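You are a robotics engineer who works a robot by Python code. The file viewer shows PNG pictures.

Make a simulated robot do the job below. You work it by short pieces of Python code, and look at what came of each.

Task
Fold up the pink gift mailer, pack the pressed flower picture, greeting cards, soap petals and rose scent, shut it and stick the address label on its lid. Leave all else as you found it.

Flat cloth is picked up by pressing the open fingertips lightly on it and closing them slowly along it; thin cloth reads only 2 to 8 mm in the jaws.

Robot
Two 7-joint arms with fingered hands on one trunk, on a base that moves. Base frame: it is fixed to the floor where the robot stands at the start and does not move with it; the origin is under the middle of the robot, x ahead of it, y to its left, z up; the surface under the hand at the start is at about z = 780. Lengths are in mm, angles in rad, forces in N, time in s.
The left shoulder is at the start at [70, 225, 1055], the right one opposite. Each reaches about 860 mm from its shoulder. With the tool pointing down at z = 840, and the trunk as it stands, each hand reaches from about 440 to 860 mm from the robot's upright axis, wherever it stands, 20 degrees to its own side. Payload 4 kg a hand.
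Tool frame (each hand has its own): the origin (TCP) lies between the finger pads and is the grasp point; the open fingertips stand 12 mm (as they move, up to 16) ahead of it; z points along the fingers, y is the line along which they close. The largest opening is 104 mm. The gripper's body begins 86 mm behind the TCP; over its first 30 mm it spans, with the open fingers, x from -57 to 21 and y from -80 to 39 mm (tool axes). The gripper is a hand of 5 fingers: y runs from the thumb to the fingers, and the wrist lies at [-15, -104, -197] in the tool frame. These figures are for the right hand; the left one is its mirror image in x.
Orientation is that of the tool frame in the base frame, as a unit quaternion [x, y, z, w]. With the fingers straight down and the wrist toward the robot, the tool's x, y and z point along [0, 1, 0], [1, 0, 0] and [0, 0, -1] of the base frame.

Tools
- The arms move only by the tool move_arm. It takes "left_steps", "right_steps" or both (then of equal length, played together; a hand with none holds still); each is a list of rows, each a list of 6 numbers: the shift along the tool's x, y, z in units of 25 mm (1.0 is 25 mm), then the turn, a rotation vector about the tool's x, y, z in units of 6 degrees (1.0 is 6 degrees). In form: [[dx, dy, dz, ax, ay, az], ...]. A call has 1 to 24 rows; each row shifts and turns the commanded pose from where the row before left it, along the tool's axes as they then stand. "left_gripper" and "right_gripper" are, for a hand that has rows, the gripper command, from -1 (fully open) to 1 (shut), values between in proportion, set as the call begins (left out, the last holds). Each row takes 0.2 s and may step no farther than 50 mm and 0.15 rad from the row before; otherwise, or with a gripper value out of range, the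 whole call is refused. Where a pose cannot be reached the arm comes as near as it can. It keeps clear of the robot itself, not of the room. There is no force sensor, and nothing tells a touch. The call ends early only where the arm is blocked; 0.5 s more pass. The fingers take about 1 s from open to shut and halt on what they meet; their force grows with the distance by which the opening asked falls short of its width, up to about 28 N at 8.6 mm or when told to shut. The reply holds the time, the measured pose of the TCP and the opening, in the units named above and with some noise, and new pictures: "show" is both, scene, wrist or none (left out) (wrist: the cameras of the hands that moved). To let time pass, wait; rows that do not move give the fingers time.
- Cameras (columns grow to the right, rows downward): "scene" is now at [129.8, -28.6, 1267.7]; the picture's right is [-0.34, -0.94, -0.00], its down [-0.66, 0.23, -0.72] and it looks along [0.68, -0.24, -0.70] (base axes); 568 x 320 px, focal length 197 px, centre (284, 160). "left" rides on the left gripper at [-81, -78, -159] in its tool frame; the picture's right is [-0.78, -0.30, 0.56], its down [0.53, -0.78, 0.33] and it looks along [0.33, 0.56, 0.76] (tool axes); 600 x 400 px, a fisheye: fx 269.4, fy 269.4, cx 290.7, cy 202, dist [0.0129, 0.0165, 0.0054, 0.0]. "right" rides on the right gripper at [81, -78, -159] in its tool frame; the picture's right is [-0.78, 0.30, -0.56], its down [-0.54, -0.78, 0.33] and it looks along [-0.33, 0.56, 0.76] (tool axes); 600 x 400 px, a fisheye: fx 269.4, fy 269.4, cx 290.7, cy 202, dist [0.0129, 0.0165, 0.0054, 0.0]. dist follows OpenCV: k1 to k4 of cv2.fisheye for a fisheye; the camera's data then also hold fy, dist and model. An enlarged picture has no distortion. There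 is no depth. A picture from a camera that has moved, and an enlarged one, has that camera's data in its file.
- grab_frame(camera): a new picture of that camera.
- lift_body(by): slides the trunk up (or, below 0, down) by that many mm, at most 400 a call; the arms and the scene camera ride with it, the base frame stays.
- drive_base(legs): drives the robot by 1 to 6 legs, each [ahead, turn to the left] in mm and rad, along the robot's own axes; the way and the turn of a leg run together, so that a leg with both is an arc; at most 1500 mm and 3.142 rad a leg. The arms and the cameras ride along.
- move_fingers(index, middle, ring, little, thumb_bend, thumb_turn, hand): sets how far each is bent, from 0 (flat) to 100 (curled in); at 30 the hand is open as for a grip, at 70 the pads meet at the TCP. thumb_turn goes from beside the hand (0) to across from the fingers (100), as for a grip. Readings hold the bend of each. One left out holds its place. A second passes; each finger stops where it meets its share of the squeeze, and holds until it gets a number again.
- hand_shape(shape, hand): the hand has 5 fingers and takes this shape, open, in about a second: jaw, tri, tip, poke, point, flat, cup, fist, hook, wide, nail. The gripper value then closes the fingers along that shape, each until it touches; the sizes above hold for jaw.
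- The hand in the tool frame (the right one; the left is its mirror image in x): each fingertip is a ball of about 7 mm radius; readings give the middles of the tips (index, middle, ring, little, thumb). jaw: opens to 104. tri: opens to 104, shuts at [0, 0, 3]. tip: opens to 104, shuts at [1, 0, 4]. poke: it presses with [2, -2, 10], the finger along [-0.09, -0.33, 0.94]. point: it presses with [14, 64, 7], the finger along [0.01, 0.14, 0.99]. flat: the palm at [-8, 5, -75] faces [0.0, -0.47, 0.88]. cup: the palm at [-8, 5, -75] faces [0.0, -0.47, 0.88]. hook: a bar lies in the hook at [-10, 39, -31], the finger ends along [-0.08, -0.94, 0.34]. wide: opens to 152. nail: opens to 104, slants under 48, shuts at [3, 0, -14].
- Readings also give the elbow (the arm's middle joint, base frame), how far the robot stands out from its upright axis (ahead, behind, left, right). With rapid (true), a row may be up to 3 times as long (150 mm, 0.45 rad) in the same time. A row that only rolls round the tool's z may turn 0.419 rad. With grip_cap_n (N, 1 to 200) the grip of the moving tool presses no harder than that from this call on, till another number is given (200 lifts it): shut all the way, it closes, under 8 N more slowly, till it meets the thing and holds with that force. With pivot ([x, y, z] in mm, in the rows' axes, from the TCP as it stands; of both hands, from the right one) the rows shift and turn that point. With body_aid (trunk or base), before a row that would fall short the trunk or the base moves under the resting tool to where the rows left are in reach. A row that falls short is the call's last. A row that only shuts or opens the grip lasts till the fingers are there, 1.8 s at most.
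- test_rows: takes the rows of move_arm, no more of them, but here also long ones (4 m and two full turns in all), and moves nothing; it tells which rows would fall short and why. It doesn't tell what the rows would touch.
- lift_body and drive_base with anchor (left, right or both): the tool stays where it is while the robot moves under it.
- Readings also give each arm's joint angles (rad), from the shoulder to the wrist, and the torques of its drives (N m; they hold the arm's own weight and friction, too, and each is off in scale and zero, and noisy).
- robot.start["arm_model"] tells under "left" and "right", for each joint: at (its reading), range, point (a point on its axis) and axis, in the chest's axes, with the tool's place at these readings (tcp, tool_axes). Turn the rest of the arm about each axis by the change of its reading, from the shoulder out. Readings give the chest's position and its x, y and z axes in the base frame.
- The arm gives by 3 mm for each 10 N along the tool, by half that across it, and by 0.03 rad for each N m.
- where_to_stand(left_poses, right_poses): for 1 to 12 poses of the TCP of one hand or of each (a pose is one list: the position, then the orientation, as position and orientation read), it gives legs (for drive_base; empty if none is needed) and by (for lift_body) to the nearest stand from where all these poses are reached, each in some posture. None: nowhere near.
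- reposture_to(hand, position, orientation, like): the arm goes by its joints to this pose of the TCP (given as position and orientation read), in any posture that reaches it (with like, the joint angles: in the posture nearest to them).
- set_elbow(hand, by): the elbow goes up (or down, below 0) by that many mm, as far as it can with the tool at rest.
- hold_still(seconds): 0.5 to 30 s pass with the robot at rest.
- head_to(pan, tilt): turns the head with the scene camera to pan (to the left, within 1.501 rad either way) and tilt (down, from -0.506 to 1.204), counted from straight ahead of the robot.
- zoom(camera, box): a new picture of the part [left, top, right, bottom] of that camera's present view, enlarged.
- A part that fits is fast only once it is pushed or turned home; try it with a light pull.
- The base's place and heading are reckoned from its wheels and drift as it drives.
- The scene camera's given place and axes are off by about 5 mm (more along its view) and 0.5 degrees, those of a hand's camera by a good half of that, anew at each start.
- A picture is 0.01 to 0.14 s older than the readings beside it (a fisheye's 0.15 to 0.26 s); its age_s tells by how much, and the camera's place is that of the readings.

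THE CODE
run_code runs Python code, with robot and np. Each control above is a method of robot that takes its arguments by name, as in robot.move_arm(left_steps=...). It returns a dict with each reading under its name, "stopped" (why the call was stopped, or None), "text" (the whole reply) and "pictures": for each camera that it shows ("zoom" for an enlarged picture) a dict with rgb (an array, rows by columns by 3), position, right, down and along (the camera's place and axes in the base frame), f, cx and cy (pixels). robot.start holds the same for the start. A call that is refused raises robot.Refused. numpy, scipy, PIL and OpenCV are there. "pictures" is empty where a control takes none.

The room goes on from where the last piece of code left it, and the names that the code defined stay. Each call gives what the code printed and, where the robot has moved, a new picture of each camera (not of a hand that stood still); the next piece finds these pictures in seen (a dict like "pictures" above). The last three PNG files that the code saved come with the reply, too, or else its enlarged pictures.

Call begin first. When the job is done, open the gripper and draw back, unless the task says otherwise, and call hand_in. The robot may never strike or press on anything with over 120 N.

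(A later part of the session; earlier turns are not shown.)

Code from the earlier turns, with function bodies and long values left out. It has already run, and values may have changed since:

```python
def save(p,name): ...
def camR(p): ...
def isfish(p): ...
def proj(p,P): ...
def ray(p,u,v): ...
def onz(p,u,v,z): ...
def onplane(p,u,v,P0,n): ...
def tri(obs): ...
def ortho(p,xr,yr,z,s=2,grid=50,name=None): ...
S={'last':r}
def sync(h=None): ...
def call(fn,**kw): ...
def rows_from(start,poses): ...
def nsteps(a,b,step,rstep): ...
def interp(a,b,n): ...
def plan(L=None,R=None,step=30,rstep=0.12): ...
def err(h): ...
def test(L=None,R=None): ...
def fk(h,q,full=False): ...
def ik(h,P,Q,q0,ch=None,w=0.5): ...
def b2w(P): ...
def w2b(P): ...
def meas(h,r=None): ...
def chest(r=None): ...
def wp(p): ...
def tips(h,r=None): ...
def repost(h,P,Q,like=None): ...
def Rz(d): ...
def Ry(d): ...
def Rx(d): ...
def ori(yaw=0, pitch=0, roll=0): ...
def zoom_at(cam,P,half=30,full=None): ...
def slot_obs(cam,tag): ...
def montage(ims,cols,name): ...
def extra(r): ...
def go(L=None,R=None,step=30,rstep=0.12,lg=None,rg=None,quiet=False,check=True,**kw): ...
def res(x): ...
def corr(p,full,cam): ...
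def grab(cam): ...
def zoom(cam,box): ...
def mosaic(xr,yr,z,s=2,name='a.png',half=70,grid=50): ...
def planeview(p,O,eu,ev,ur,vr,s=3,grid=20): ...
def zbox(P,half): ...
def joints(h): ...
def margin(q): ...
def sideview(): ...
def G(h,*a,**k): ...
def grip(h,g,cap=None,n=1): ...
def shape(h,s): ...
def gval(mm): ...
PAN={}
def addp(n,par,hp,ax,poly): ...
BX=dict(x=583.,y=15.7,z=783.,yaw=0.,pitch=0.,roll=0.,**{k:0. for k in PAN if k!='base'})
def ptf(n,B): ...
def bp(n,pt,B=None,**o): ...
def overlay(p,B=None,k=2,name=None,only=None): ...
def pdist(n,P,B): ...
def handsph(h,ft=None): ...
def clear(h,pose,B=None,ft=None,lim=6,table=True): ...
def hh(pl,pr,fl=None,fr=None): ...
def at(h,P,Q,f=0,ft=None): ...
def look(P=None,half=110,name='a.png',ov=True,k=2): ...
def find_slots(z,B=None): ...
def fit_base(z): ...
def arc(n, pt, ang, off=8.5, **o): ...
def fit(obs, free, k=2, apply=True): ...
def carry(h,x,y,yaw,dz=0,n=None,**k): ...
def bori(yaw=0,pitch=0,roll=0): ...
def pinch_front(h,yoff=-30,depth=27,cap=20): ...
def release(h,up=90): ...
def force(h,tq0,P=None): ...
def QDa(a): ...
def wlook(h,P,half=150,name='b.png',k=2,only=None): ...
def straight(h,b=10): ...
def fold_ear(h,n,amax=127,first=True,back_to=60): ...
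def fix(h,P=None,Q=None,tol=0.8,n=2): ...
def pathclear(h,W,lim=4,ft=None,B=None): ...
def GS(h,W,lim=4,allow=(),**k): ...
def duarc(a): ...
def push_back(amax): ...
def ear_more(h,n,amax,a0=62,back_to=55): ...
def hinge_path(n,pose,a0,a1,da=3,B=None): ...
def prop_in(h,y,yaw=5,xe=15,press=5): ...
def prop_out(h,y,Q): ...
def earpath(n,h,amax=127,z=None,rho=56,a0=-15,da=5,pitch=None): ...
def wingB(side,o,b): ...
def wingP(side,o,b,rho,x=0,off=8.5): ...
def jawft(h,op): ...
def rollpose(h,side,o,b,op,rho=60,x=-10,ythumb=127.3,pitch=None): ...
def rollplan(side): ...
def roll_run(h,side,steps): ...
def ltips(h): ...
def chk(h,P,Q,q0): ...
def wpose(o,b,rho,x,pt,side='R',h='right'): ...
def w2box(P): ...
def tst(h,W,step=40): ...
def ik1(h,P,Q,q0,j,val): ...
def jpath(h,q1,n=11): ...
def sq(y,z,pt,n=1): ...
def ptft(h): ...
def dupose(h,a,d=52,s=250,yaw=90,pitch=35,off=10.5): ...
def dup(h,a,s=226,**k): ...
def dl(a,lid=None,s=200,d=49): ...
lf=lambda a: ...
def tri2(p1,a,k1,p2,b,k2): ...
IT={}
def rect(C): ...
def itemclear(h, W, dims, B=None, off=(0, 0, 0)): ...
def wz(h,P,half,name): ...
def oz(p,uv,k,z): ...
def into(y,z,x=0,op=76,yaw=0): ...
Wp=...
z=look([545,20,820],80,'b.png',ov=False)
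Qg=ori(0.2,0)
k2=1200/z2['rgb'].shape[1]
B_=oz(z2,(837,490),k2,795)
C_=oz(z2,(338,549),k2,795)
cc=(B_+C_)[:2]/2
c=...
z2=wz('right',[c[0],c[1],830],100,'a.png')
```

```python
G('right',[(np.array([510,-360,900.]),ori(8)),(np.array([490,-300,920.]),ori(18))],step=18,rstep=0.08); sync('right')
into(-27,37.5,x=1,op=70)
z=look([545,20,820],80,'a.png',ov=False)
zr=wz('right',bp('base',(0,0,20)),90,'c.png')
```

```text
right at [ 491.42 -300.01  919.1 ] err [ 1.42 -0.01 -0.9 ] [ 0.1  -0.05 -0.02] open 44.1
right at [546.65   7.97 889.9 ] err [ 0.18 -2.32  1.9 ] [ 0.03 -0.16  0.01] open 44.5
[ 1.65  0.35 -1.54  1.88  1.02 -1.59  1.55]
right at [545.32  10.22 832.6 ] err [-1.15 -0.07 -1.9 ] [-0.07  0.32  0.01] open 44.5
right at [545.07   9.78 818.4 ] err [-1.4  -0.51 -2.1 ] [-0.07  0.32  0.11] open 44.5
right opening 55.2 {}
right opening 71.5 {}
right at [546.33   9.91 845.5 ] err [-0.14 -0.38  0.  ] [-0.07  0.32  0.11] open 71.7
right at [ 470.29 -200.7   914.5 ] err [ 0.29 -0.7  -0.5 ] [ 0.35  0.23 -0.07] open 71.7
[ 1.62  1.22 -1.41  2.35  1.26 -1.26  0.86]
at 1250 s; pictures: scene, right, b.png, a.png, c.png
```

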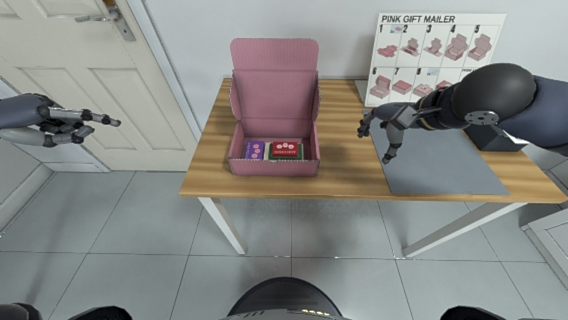

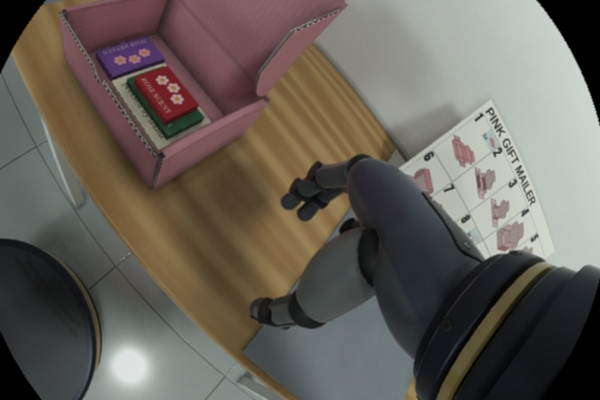

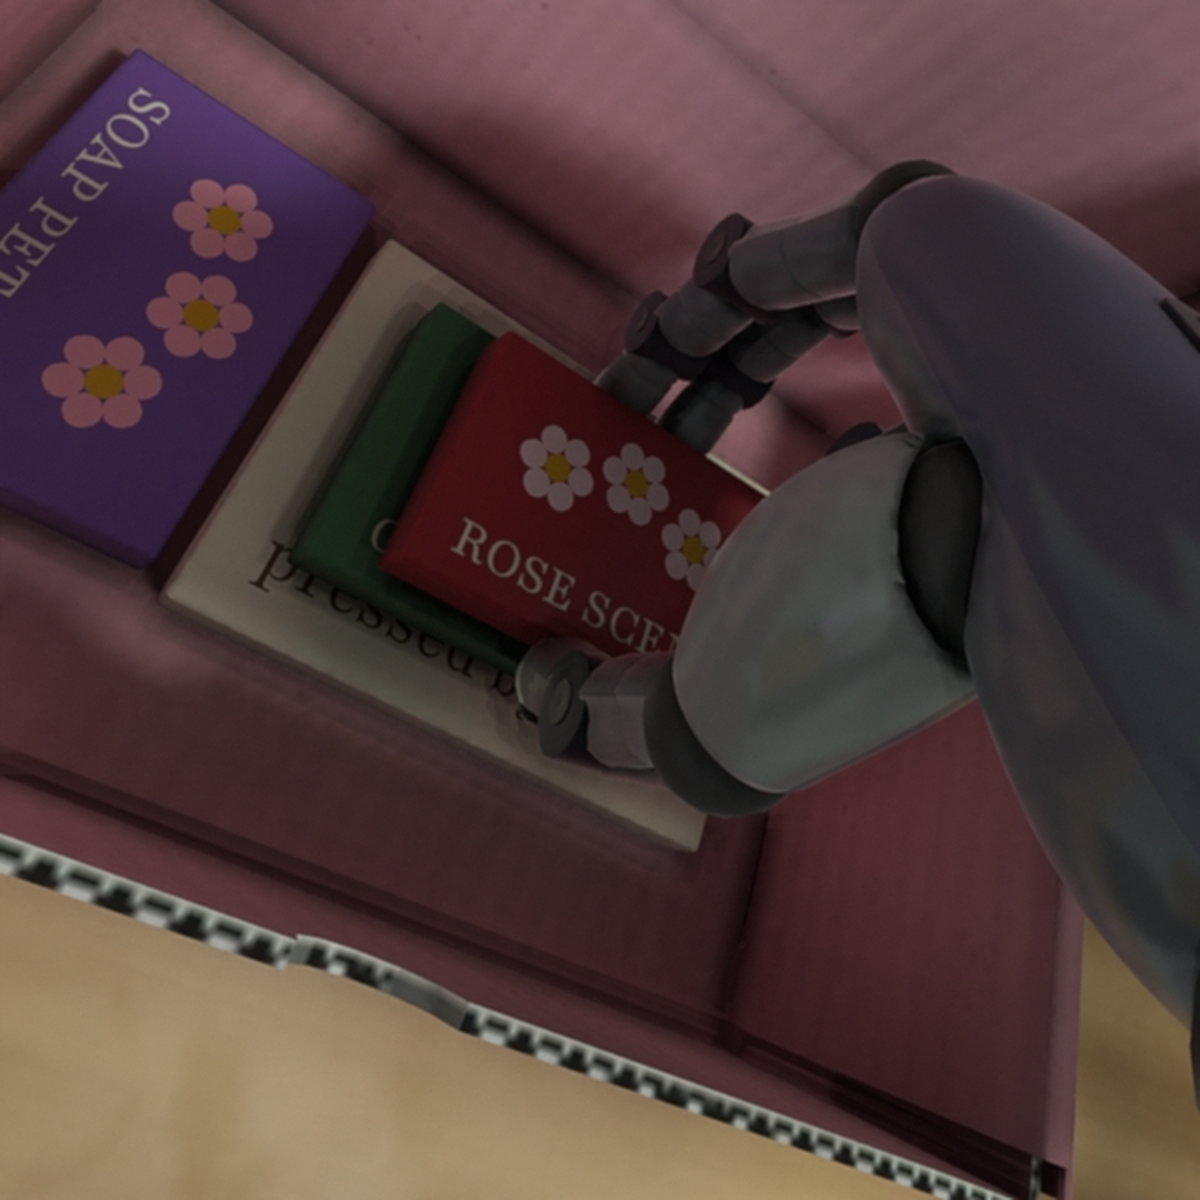

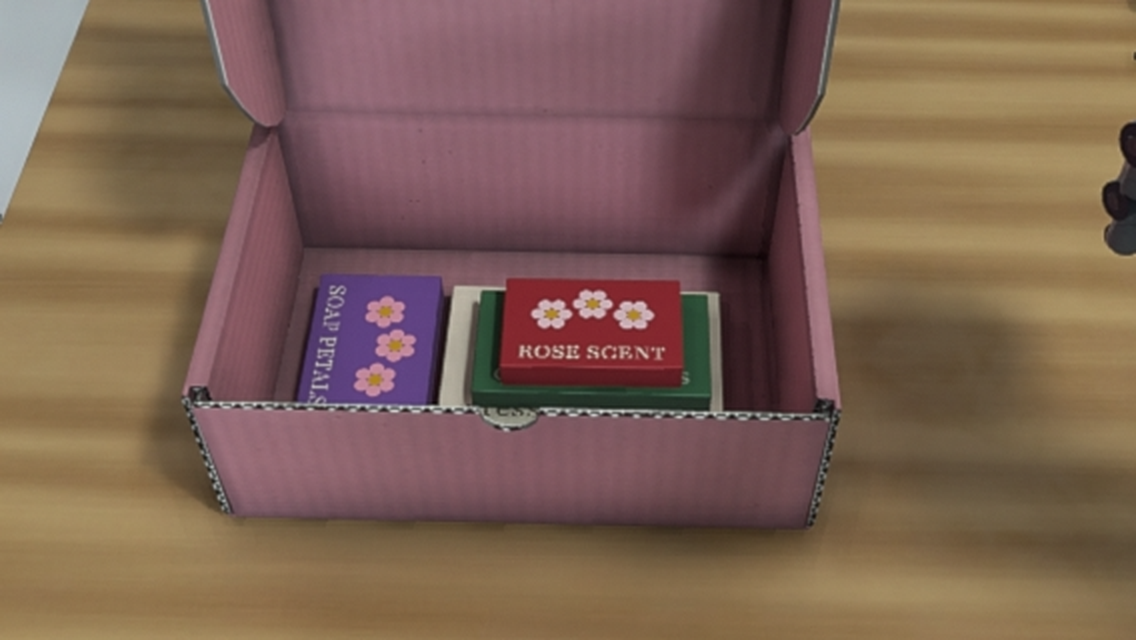

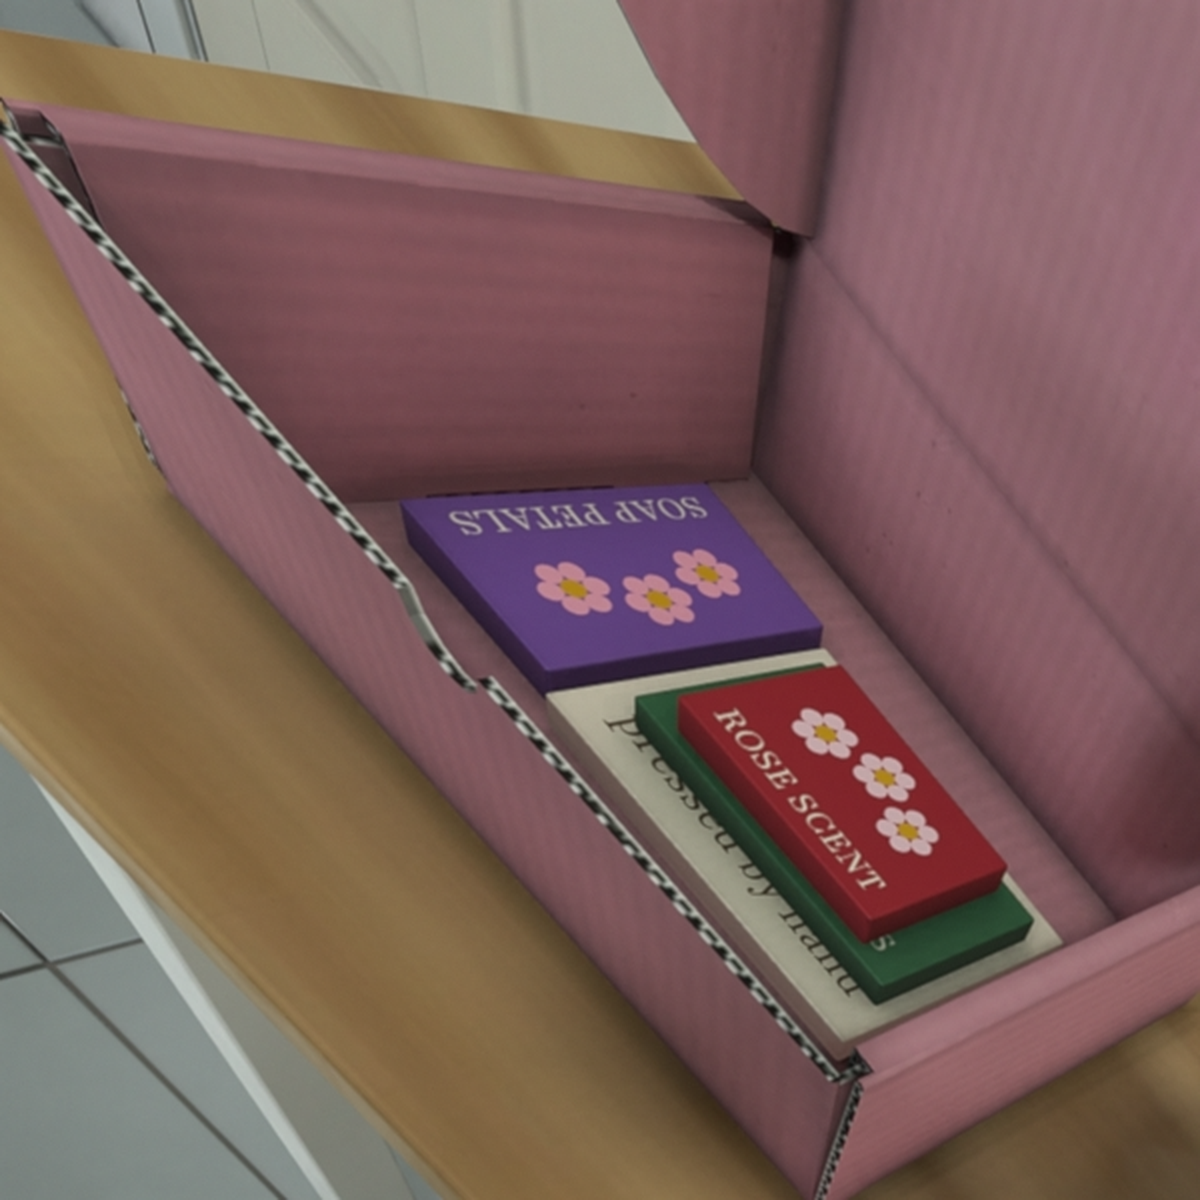

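```python
z=look([625,38,1000],100,'a.png')
def tuckpinch(th,lag=0,r=47,y=-35):
    B=dict(BX,tuck=th); P=bp('tuck',(304+r,y,-0.75),B); pt=BX['back']+BX['lid']-90+th-lag
    Q=bori(0,pt); return (P-Q.apply([0,0,3.5]),Q)
ftP=jawft('right',2); ftP[2]=[-25.5,-6.9,-54.9]; ftP[3]=[-37,-7.7,-62.3]; ftP[0,0]=8.6; ftP[1,0]=-8.6
q=joints('right')
TP=[(0,0),(20,0),(40,0),(60,0),(80,6),(98,14)]
for th,lag in TP:
    ps=tuckpinch(th,lag); q,e=ik('right',*ps,q); print(th,ps[0].round(),q.round(2),round(e,1),clear('right',ps,dict(BX,tuck=th),ft=ftP,lim=25))
top=(tuckpinch(0)[0]+[0,0,60],tuckpinch(0)[1])
Wt=[(np.array([490,-190,1060.]),ori(15)),(np.array([540,-100,1125.]),ori(5)),top]
print(pathclear('right',Wt,lim=15)); tst('right',Wt+[tuckpinch(*t) for t in TP])
```

```text
0 [ 635.    1. 1061.] [ 1.92  0.25 -1.44  1.34  1.3  -1.59  1.1 ] 0.0 {'tuck:f2': 13.4, 'tuck:th': -0.6, 'tuck:f0': -0.0, 'tuck:f1': -0.1, 'tuck:f3': 19.3}
20 [ 617.    1. 1059.] [ 1.91  0.36 -1.49  1.74  0.97 -1.56  1.39] 0.0 {'tuck:f2': 13.4, 'tuck:th': -0.6, 'tuck:f0': -0.0, 'tuck:f1': -0.0, 'tuck:f3': 19.3}
40 [ 602.    2. 1051.] [ 1.88  0.39 -1.6   2.02  0.56 -1.64  1.64] 0.0 {'tuck:f2': 13.4, 'tuck:th': -0.5, 'tuck:f0': -0.1, 'tuck:f1': -0.1, 'tuck:f3': 19.3}
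60 [ 590.    2. 1038.] [ 1.83  0.34 -1.82  2.15  0.1  -1.81  1.83] 0.0 {'tuck:f2': 13.4, 'tuck:th': -0.6, 'tuck:f0': -0.1, 'tuck:f1': -0.0, 'tuck:f3': 19.3}
80 [ 583.    2. 1022.] [ 1.78  0.27 -2.02  2.13 -0.23 -1.96  1.92] 0.0 {'tuck:f2': 15.4, 'tuck:th': -0.6, 'tuck:f0': -0.1, 'tuck:f1': -0.1, 'tuck:f3': 20.8}
98 [ 582.    2. 1007.] [ 1.64  0.26 -2.06  2.05 -0.55 -2.01  1.86] 0.0 {'tuck:f2': 18.5, 'tuck:th': -0.9, 'tuck:f0': -0.4, 'tuck:f1': -0.4, 'tuck:f3': 23.4}
{}
24 every row is in reach
right fingertips at the last pose, as now bent (base frame): [[748.0, 189.0, 1047.0], [741.0, 174.0, 1047.0], [674.0, 186.0, 1007.0], [663.0, 179.0, 1006.0], [732.0, 186.0, 962.0]]
at 1250 s; pictures: scene, a.png
```

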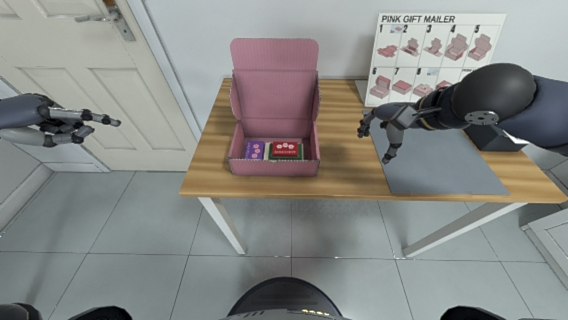

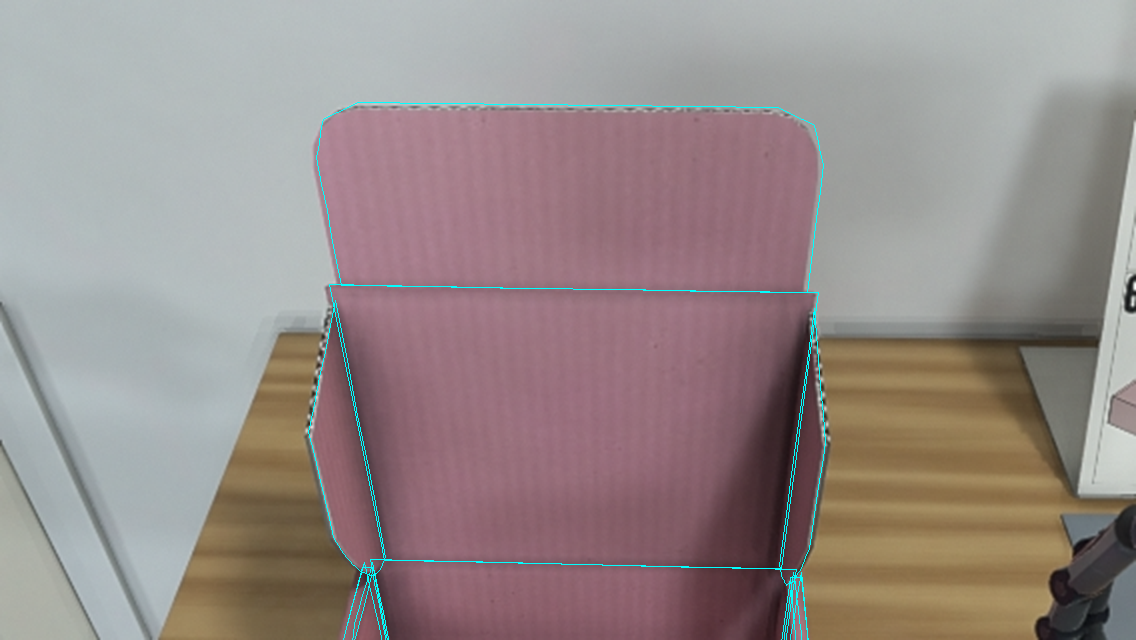

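```python
tp=lambda th,lag=0: tuckpinch(th,lag,y=-45)
top=(tp(0)[0]+[0,0,60],tp(0)[1])
GS('right',Wt[:2]+[top],g=gval(44),step=25); sync('right'); G('right',[top]); fix('right'); print(joints('right'))
GS('right',[tp(0)],step=10); fix('right')
zr=wlook('right',bp('tuck',(340,-20)),150,'b.png',only=['tuck','lid'])
zl=wlook('left',bp('tuck',(320,0)),70,'a.png',only=['tuck','lid'])
```

```text
right at [ 635.49   -6.8  1121.5 ] err [1.06 1.99 0.34] [-0.2   0.45  0.01] open 44.7
right at [ 634.36  -12.12 1120.1 ] err [-0.07 -3.33 -1.06] [ 0.31 -0.03  0.01] open 44.7
[ 2.02  0.22 -1.41  1.21  1.36 -1.65  0.99]
right at [ 633.19   -8.04 1061.4 ] err [-1.24  0.75  0.24] [0.06 0.   0.01] open 44.7
at 1259 s; pictures: scene, right, b.png, a.png
```

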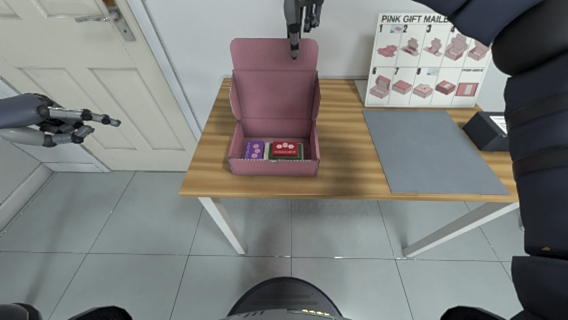

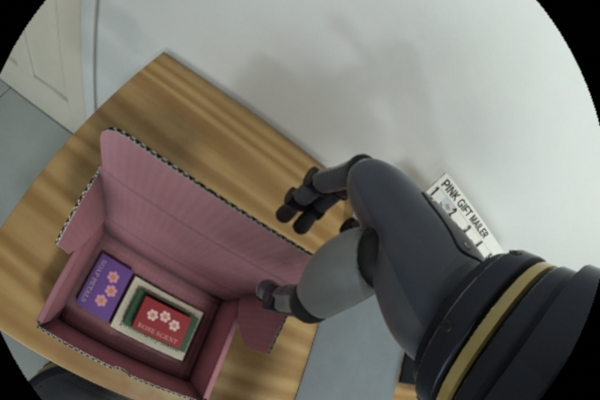

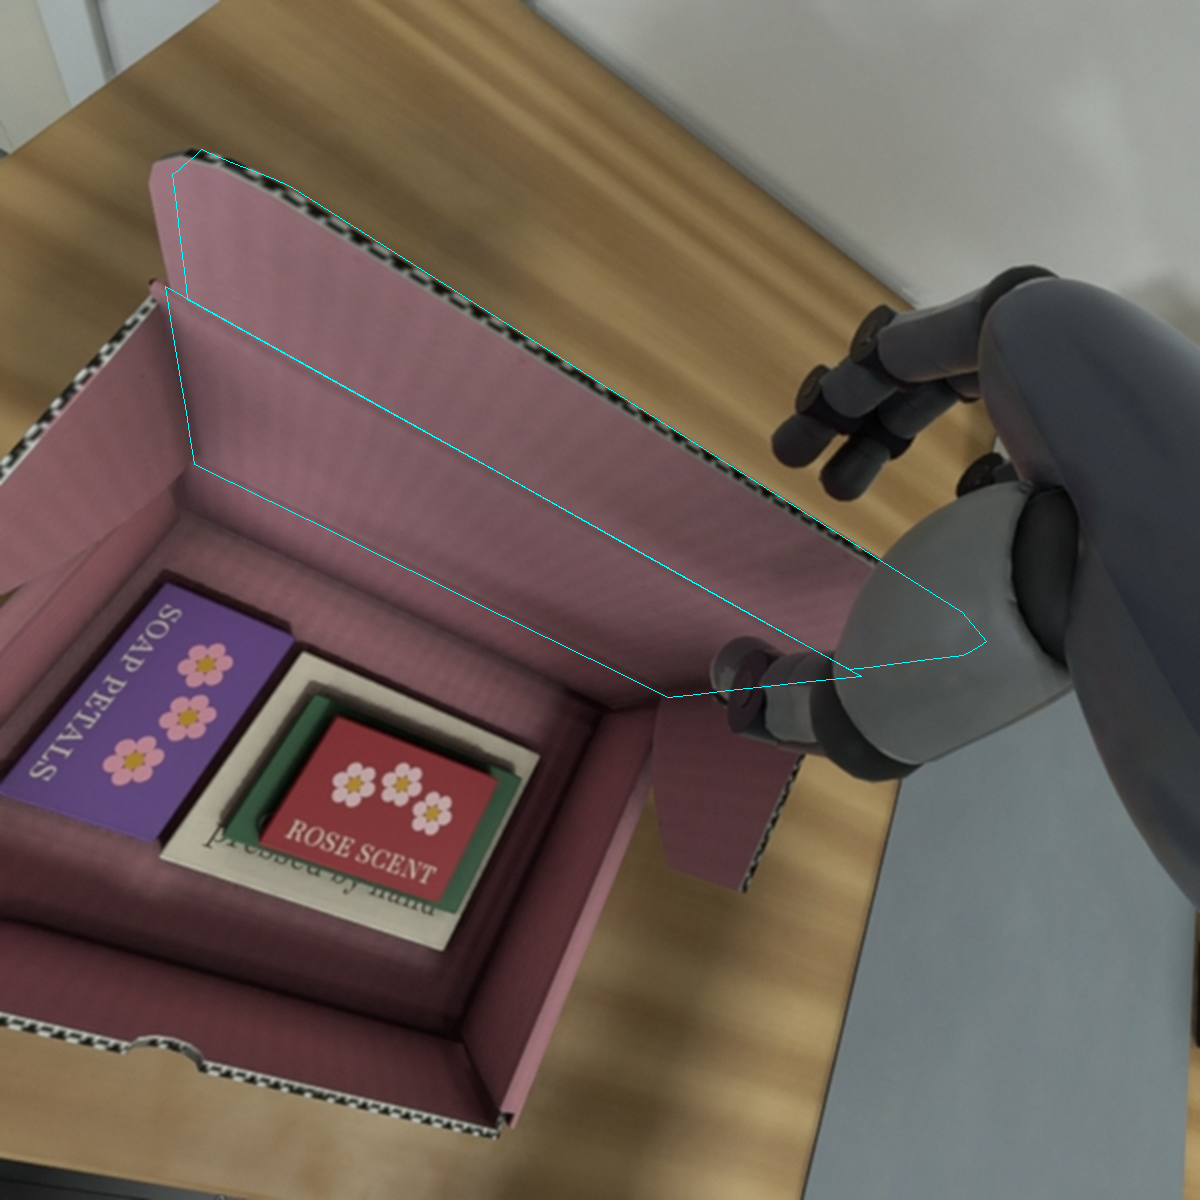

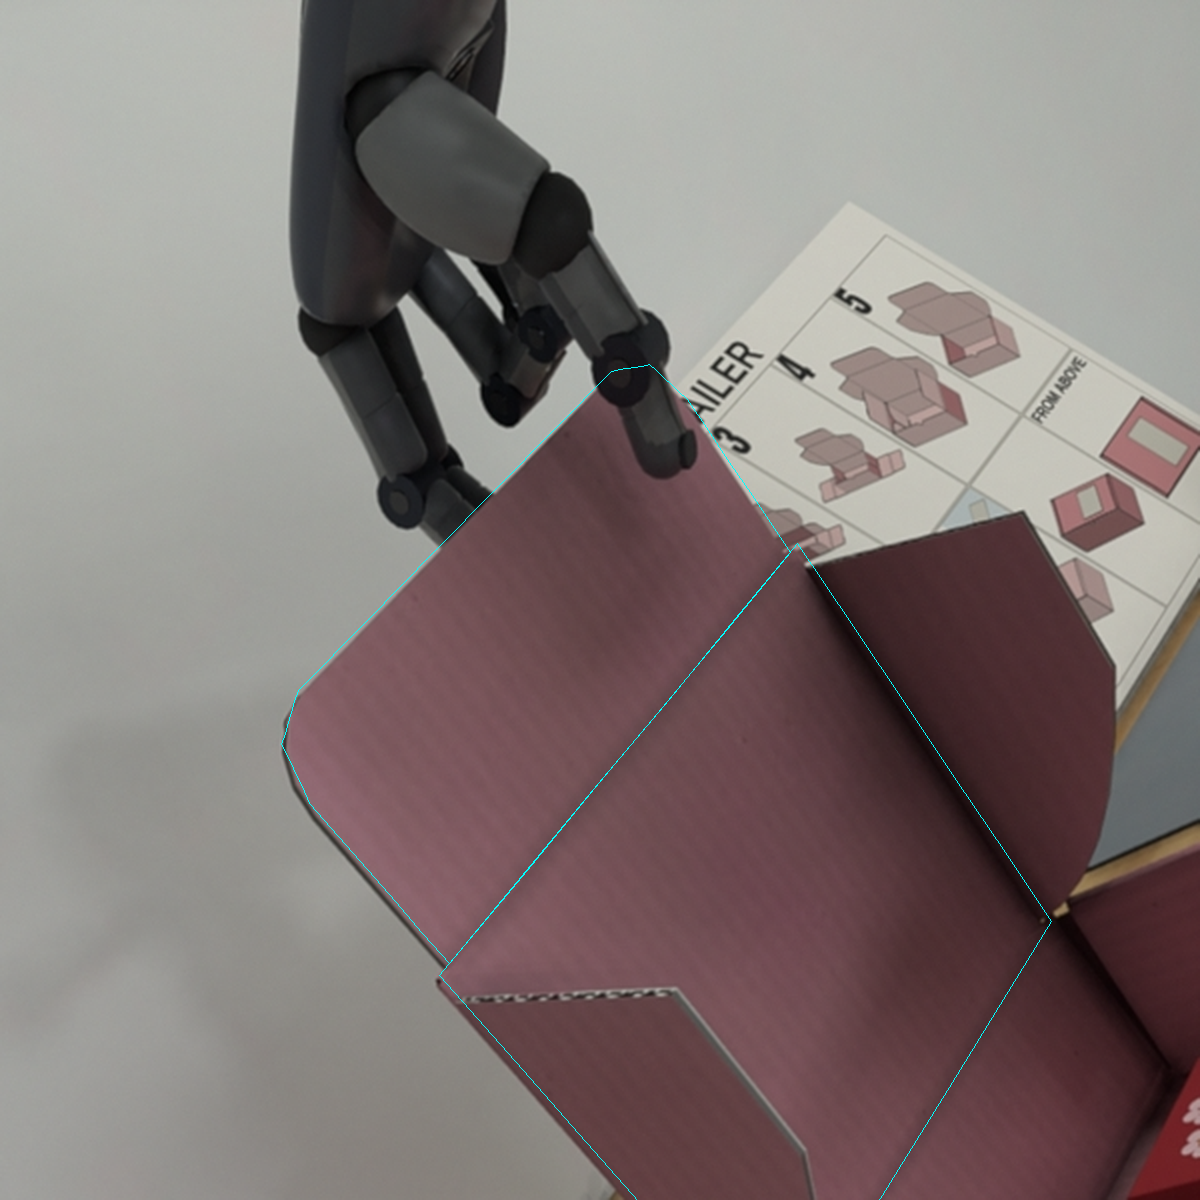

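```python
grip('right',gval(14),n=2); grip('right',1,cap=20,n=3); print(S['last']['right_fingertips'])
G('right',[tp(a) for a in range(5,46,5)],step=5,rstep=0.06)
BX['tuck']=45
zl=wlook('left',bp('tuck',(300,0)),90,'a.png',only=['tuck','lid','back'])
```

```text
right opening 12.9 {}
right opening 0.0 {}
[[8.5, 5.8, 4.6], [-9.1, 6.1, 3.9], [-24.8, -7.2, -62.6], [-35.0, -6.9, -68.1], [-0.7, -7.2, 2.1]]
right at [ 594.3    -7.01 1054.6 ] err [-3.73  1.33  6.44] [ 0.24 -0.61 -0.02] open 0.7
at 1266 s; pictures: scene, right, a.png
```

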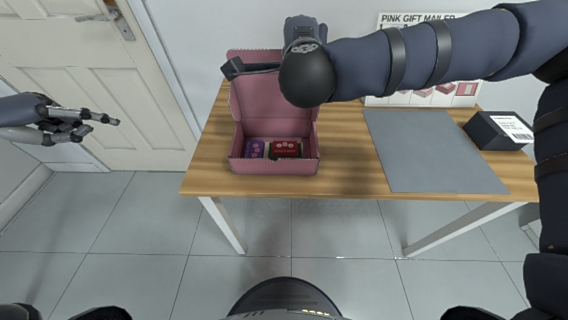

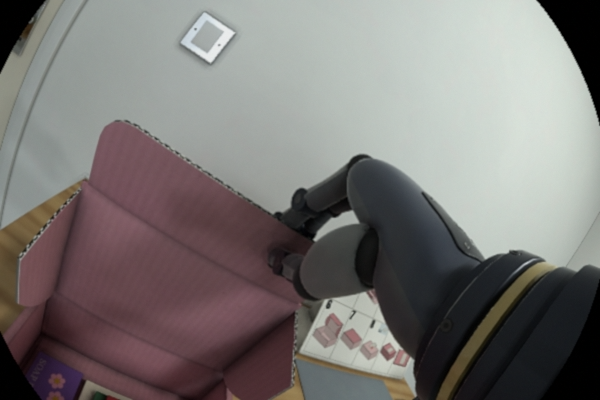

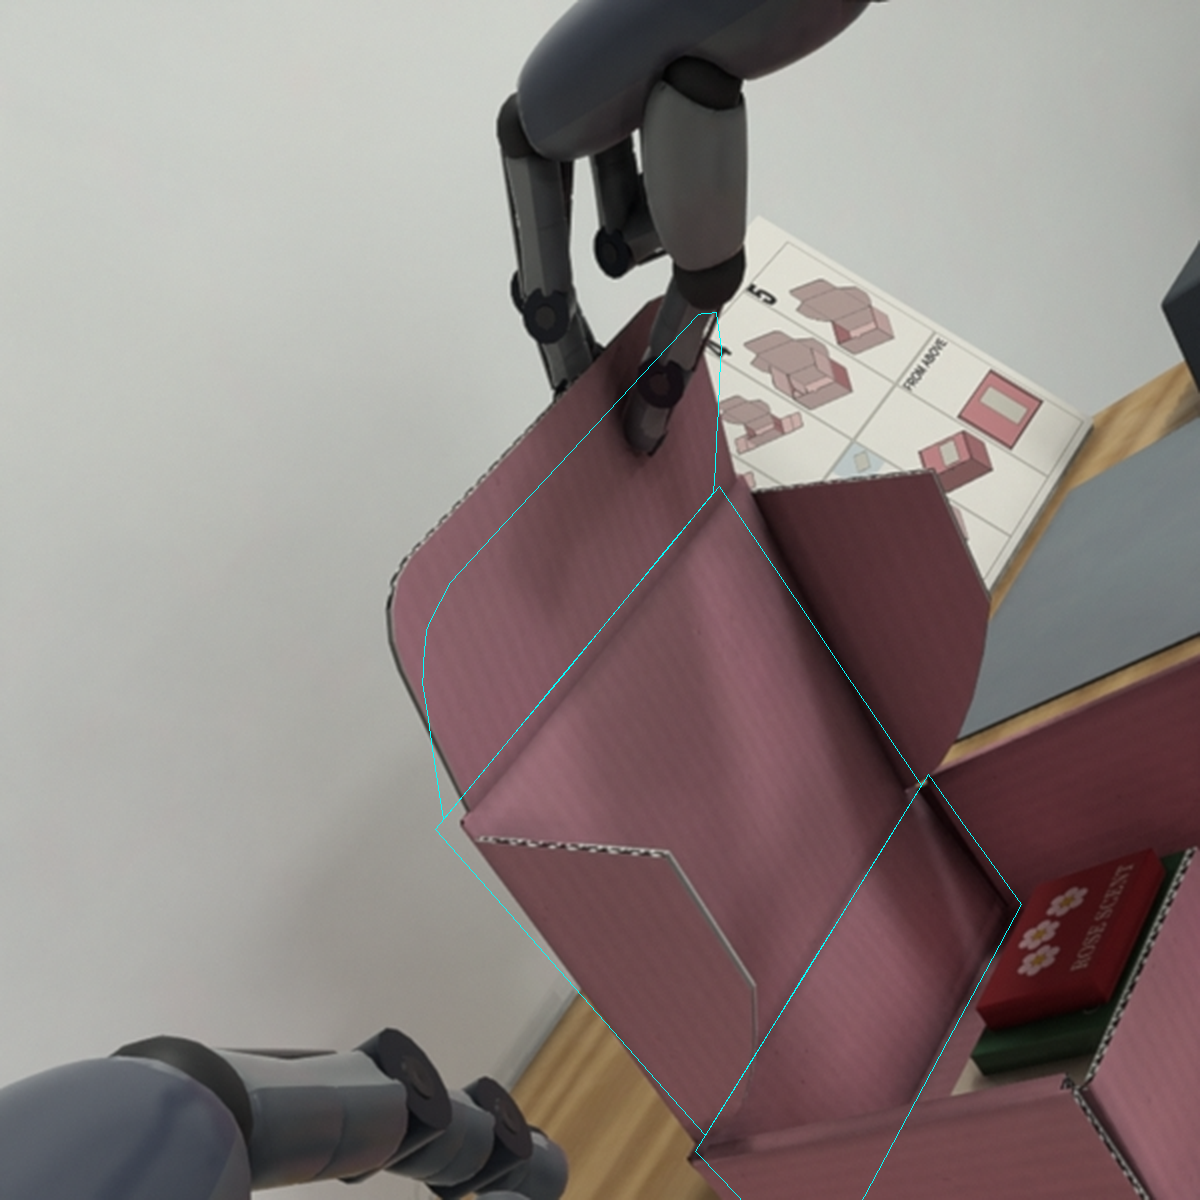

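```python
print(PAN['tuck']['poly'].round())
d=fit([(zl,'lid',(304,108),(463,822)),(zl,'lid',(304,-108),(745,477)),(zl,'tuck',(376,82),(405,558)),(zl,'duL',(274,176),(668,853))],['lid','tuck'],apply=False)
B=dict(BX,**d); R_,t_=ptf('tuck',B); print((tips('right')[[0,1,4]]-t_)@R_, joints('right'),S['last']['right_joint torques'],S['last']['chest position'])
```

```text
[[ 304. -102.    0.]
 [ 356. -102.    0.]
 [ 370.  -97.    0.]
 [ 376.  -82.    0.]
 [ 376.   82.    0.]
 [ 370.   97.    0.]
 [ 356.  102.    0.]
 [ 304.  102.    0.]]
{'lid': 8.0, 'tuck': 16.9} res [ -2.  -6.   4. -12.  -1.  -6.  -7. -15.]
[[351.39 -34.82  -2.28]
 [353.09 -51.73  -2.59]
 [349.72 -42.59   8.65]] [ 1.95  0.4  -1.71  2.09  0.49 -1.65  1.75] [6.7, -1.57, 3.1, -1.14, 0.51, 0.46, -0.1] [222.4, 413.2, 1054.1]
at 1266 s; pictures: none, as the robot has not moved
```

```python
sync('right')
G('right',[tp(a,lag=np.interp(a,[45,70],[3,4])) for a in range(50,71,5)],step=4,rstep=0.06)
BX['tuck']=70
zl=wlook('left',bp('tuck',(300,0)),90,'a.png',only=['tuck','lid','back']); print(S['last']['right_joint torques'],joints('right'))
```

```text
right at [ 586.63   -6.27 1025.2 ] err [ 1.15  1.92 -5.35] [-0.08  0.26 -0.01] open 0.6
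[8.89, 1.43, 4.73, -1.32, 0.09, -0.15, -0.11] [ 1.85  0.32 -1.96  2.16 -0.02 -1.86  1.93]
at 1269 s; pictures: scene, right, a.png
```

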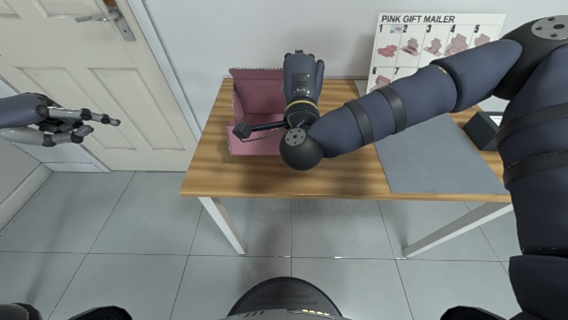

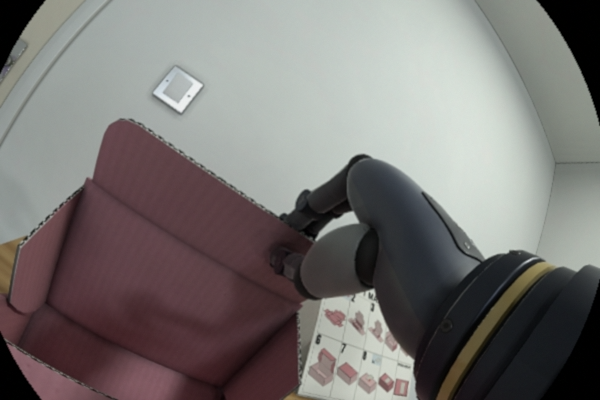

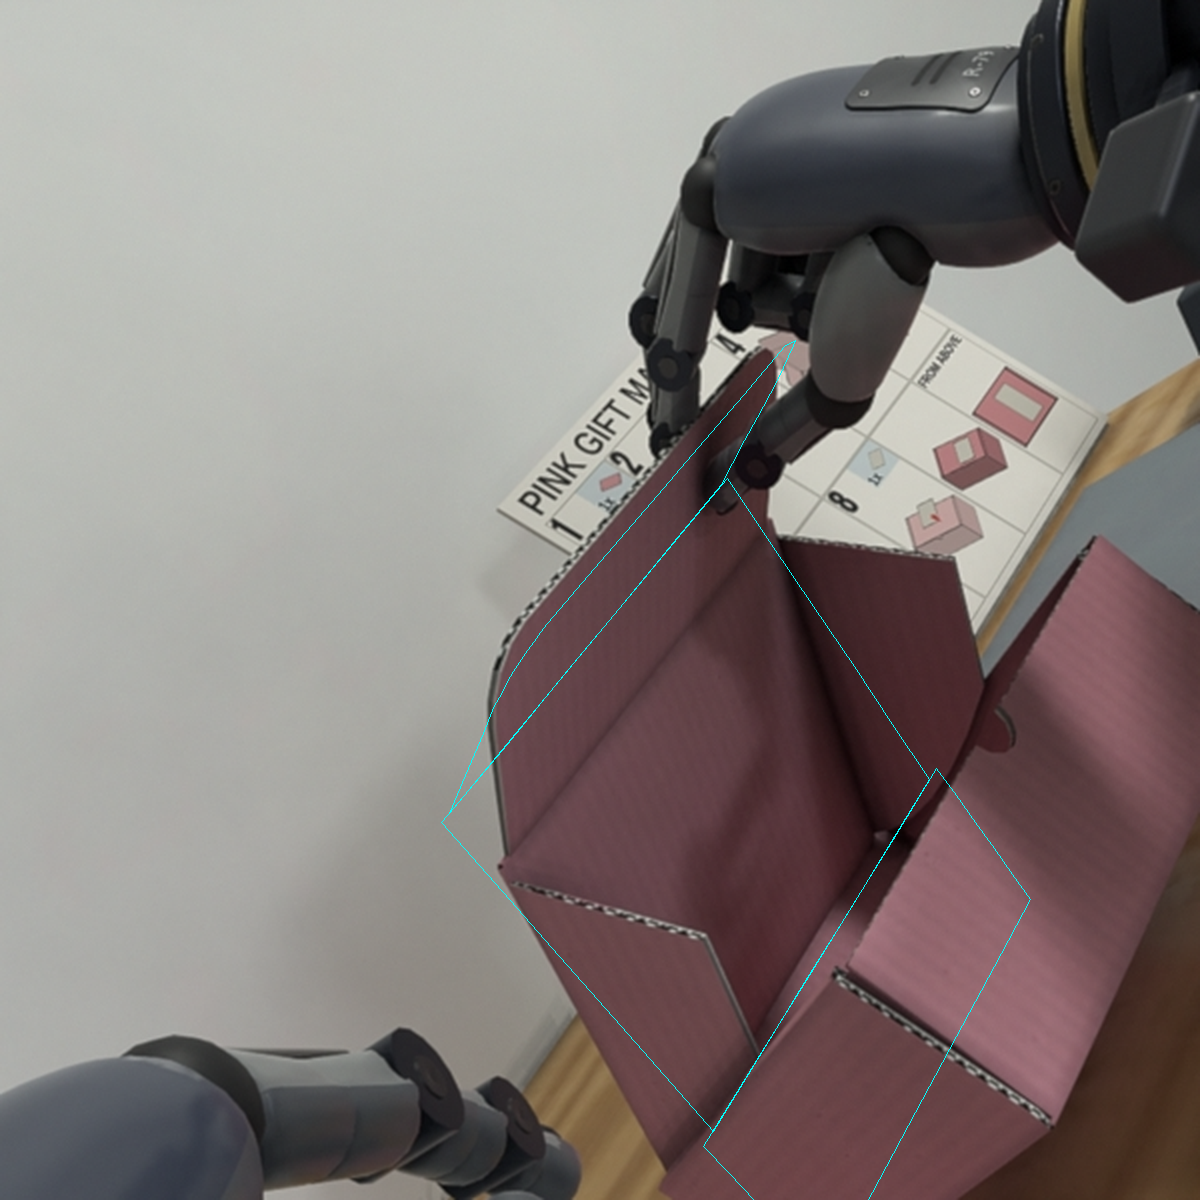

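```python
G('right',[tp(a,lag=np.interp(a,[35,45,70],[0,3,4])) for a in (66,62,58,54,50,46,42,38,34,30)],step=1.5,rstep=0.025)
BX['tuck']=25
zl=wlook('left',bp('tuck',(280,0)),110,'a.png'); print(S['last']['right_joint torques'],joints('right'))
zr=wlook('right',bp('base',(0,0,40)),110,'b.png',only=['base'])
```

```text
right at [ 611.51   -7.54 1051.8 ] err [ 2.63  0.94 -3.86] [-0.07  0.17 -0.07] open 0.3
[11.0, 0.86, 6.99, -2.4, -0.36, -0.38, -0.17] [ 1.95  0.41 -1.61  1.9   0.81 -1.53  1.55]
at 1276 s; pictures: scene, right, a.png, b.png
```

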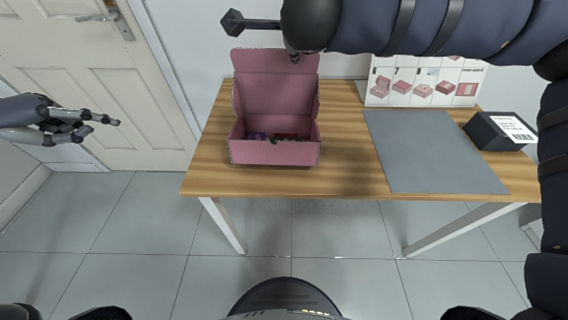

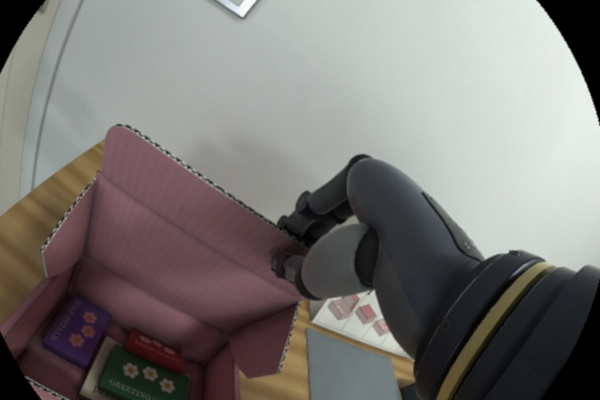

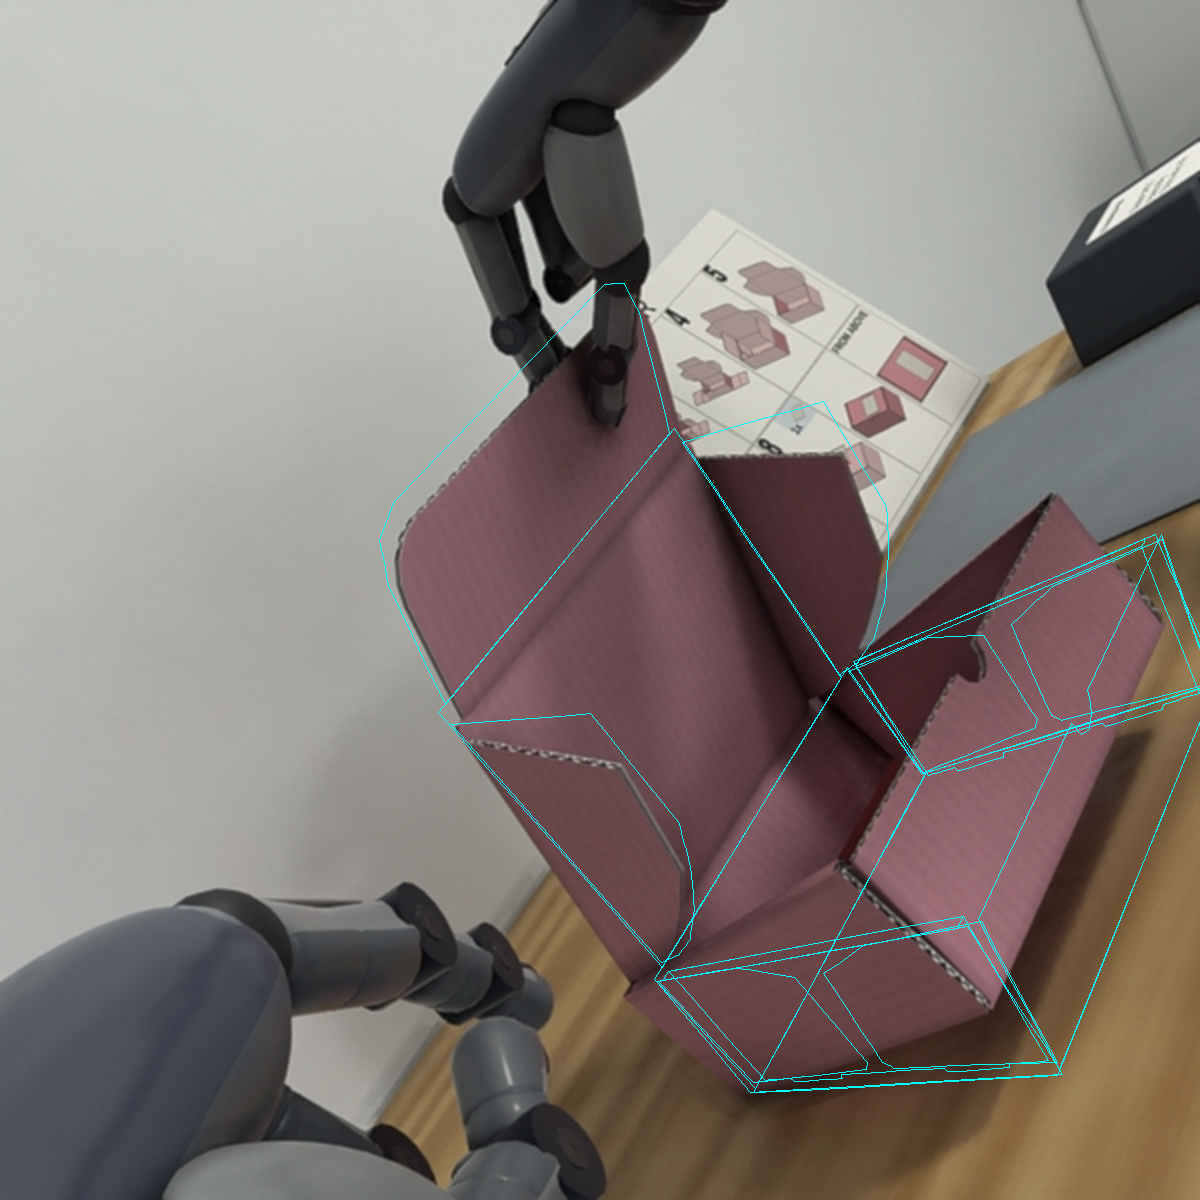

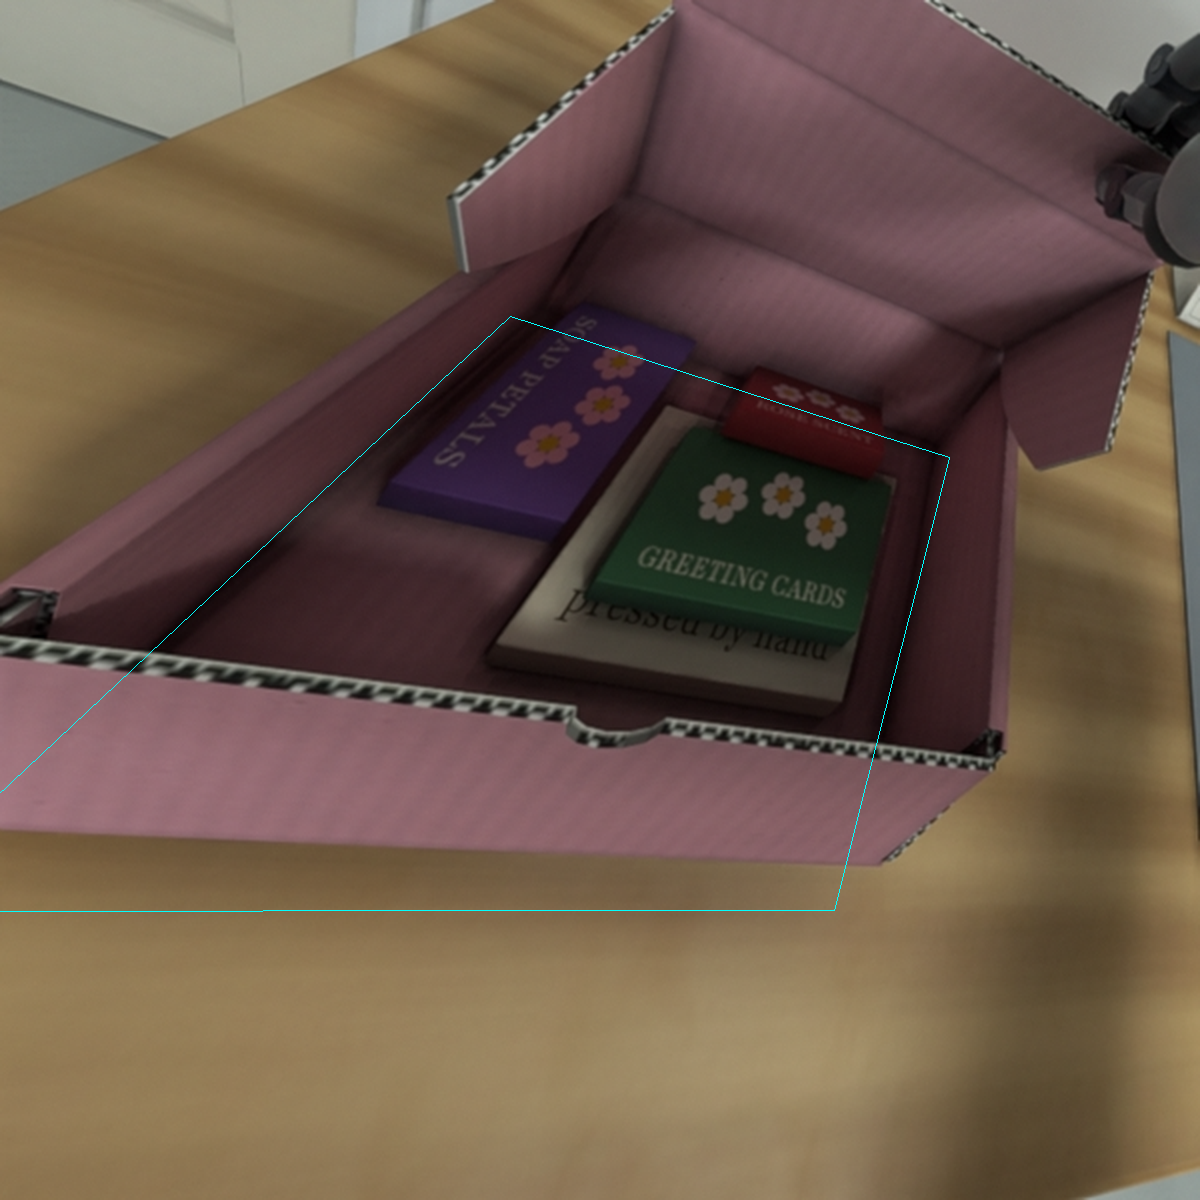

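```python
BX0=dict(BX)
obs=[(zl,'front',(-155,116),(842,866)),(zl,'base',(-77.5,119.5),(990,1010)),(zl,'front',(-155,-116),(1053,494)),(zl,'base',(-77.5,-119.5),(1163,625)),(zl,'outL',(78,196.5),(627,993)),(zl,'lid',(304,108),(455,727)),(zl,'duL',(274,176),(622,766)),(zl,'duR',(274,-176),(843,454)),(zl,'tuck',(376,82),(412,521)),
(zr,'front',(-155,-116),(995,767)),(zr,'base',(-77.5,-119.5),(884,864)),(zr,'duL',(274,176),(452,200)),(zr,'duR',(274,-176),(1112,450))]
BX.update(pitch=10,lid=25,tuck=20)
d=fit(obs,['x','y','z','yaw','pitch','lid','tuck','back'])
overlay(zl,name='a.png')
R_,t_=ptf('tuck',BX); print((tips('right')[[0,1,4]]-t_)@R_); print(bp('base',[(76,118),(76,-118),(-76,118),(-76,-118)]))
```

```text
{'x': 554.3, 'y': 37.7, 'z': 800.7, 'yaw': -1.0, 'pitch': 15.0, 'lid': 29.6, 'tuck': 14.1, 'back': 84.5} res [ 4. -2. -4.  5.  1. -0.  2. -2. -3.  3. -2.  3. -7. -1. -4. -3. -0. -0.  2. -1.  3.  1.  1.  7. -6.  2.]
[[353.76 -37.31  -8.12]
 [354.76 -55.51  -8.21]
 [353.72 -45.86   4.68]]
[[629.76 154.4  781.03]
 [625.64 -81.56 781.03]
 [482.96 156.96 820.37]
 [478.84 -79.   820.37]]
at 1276 s; pictures: a.png
```

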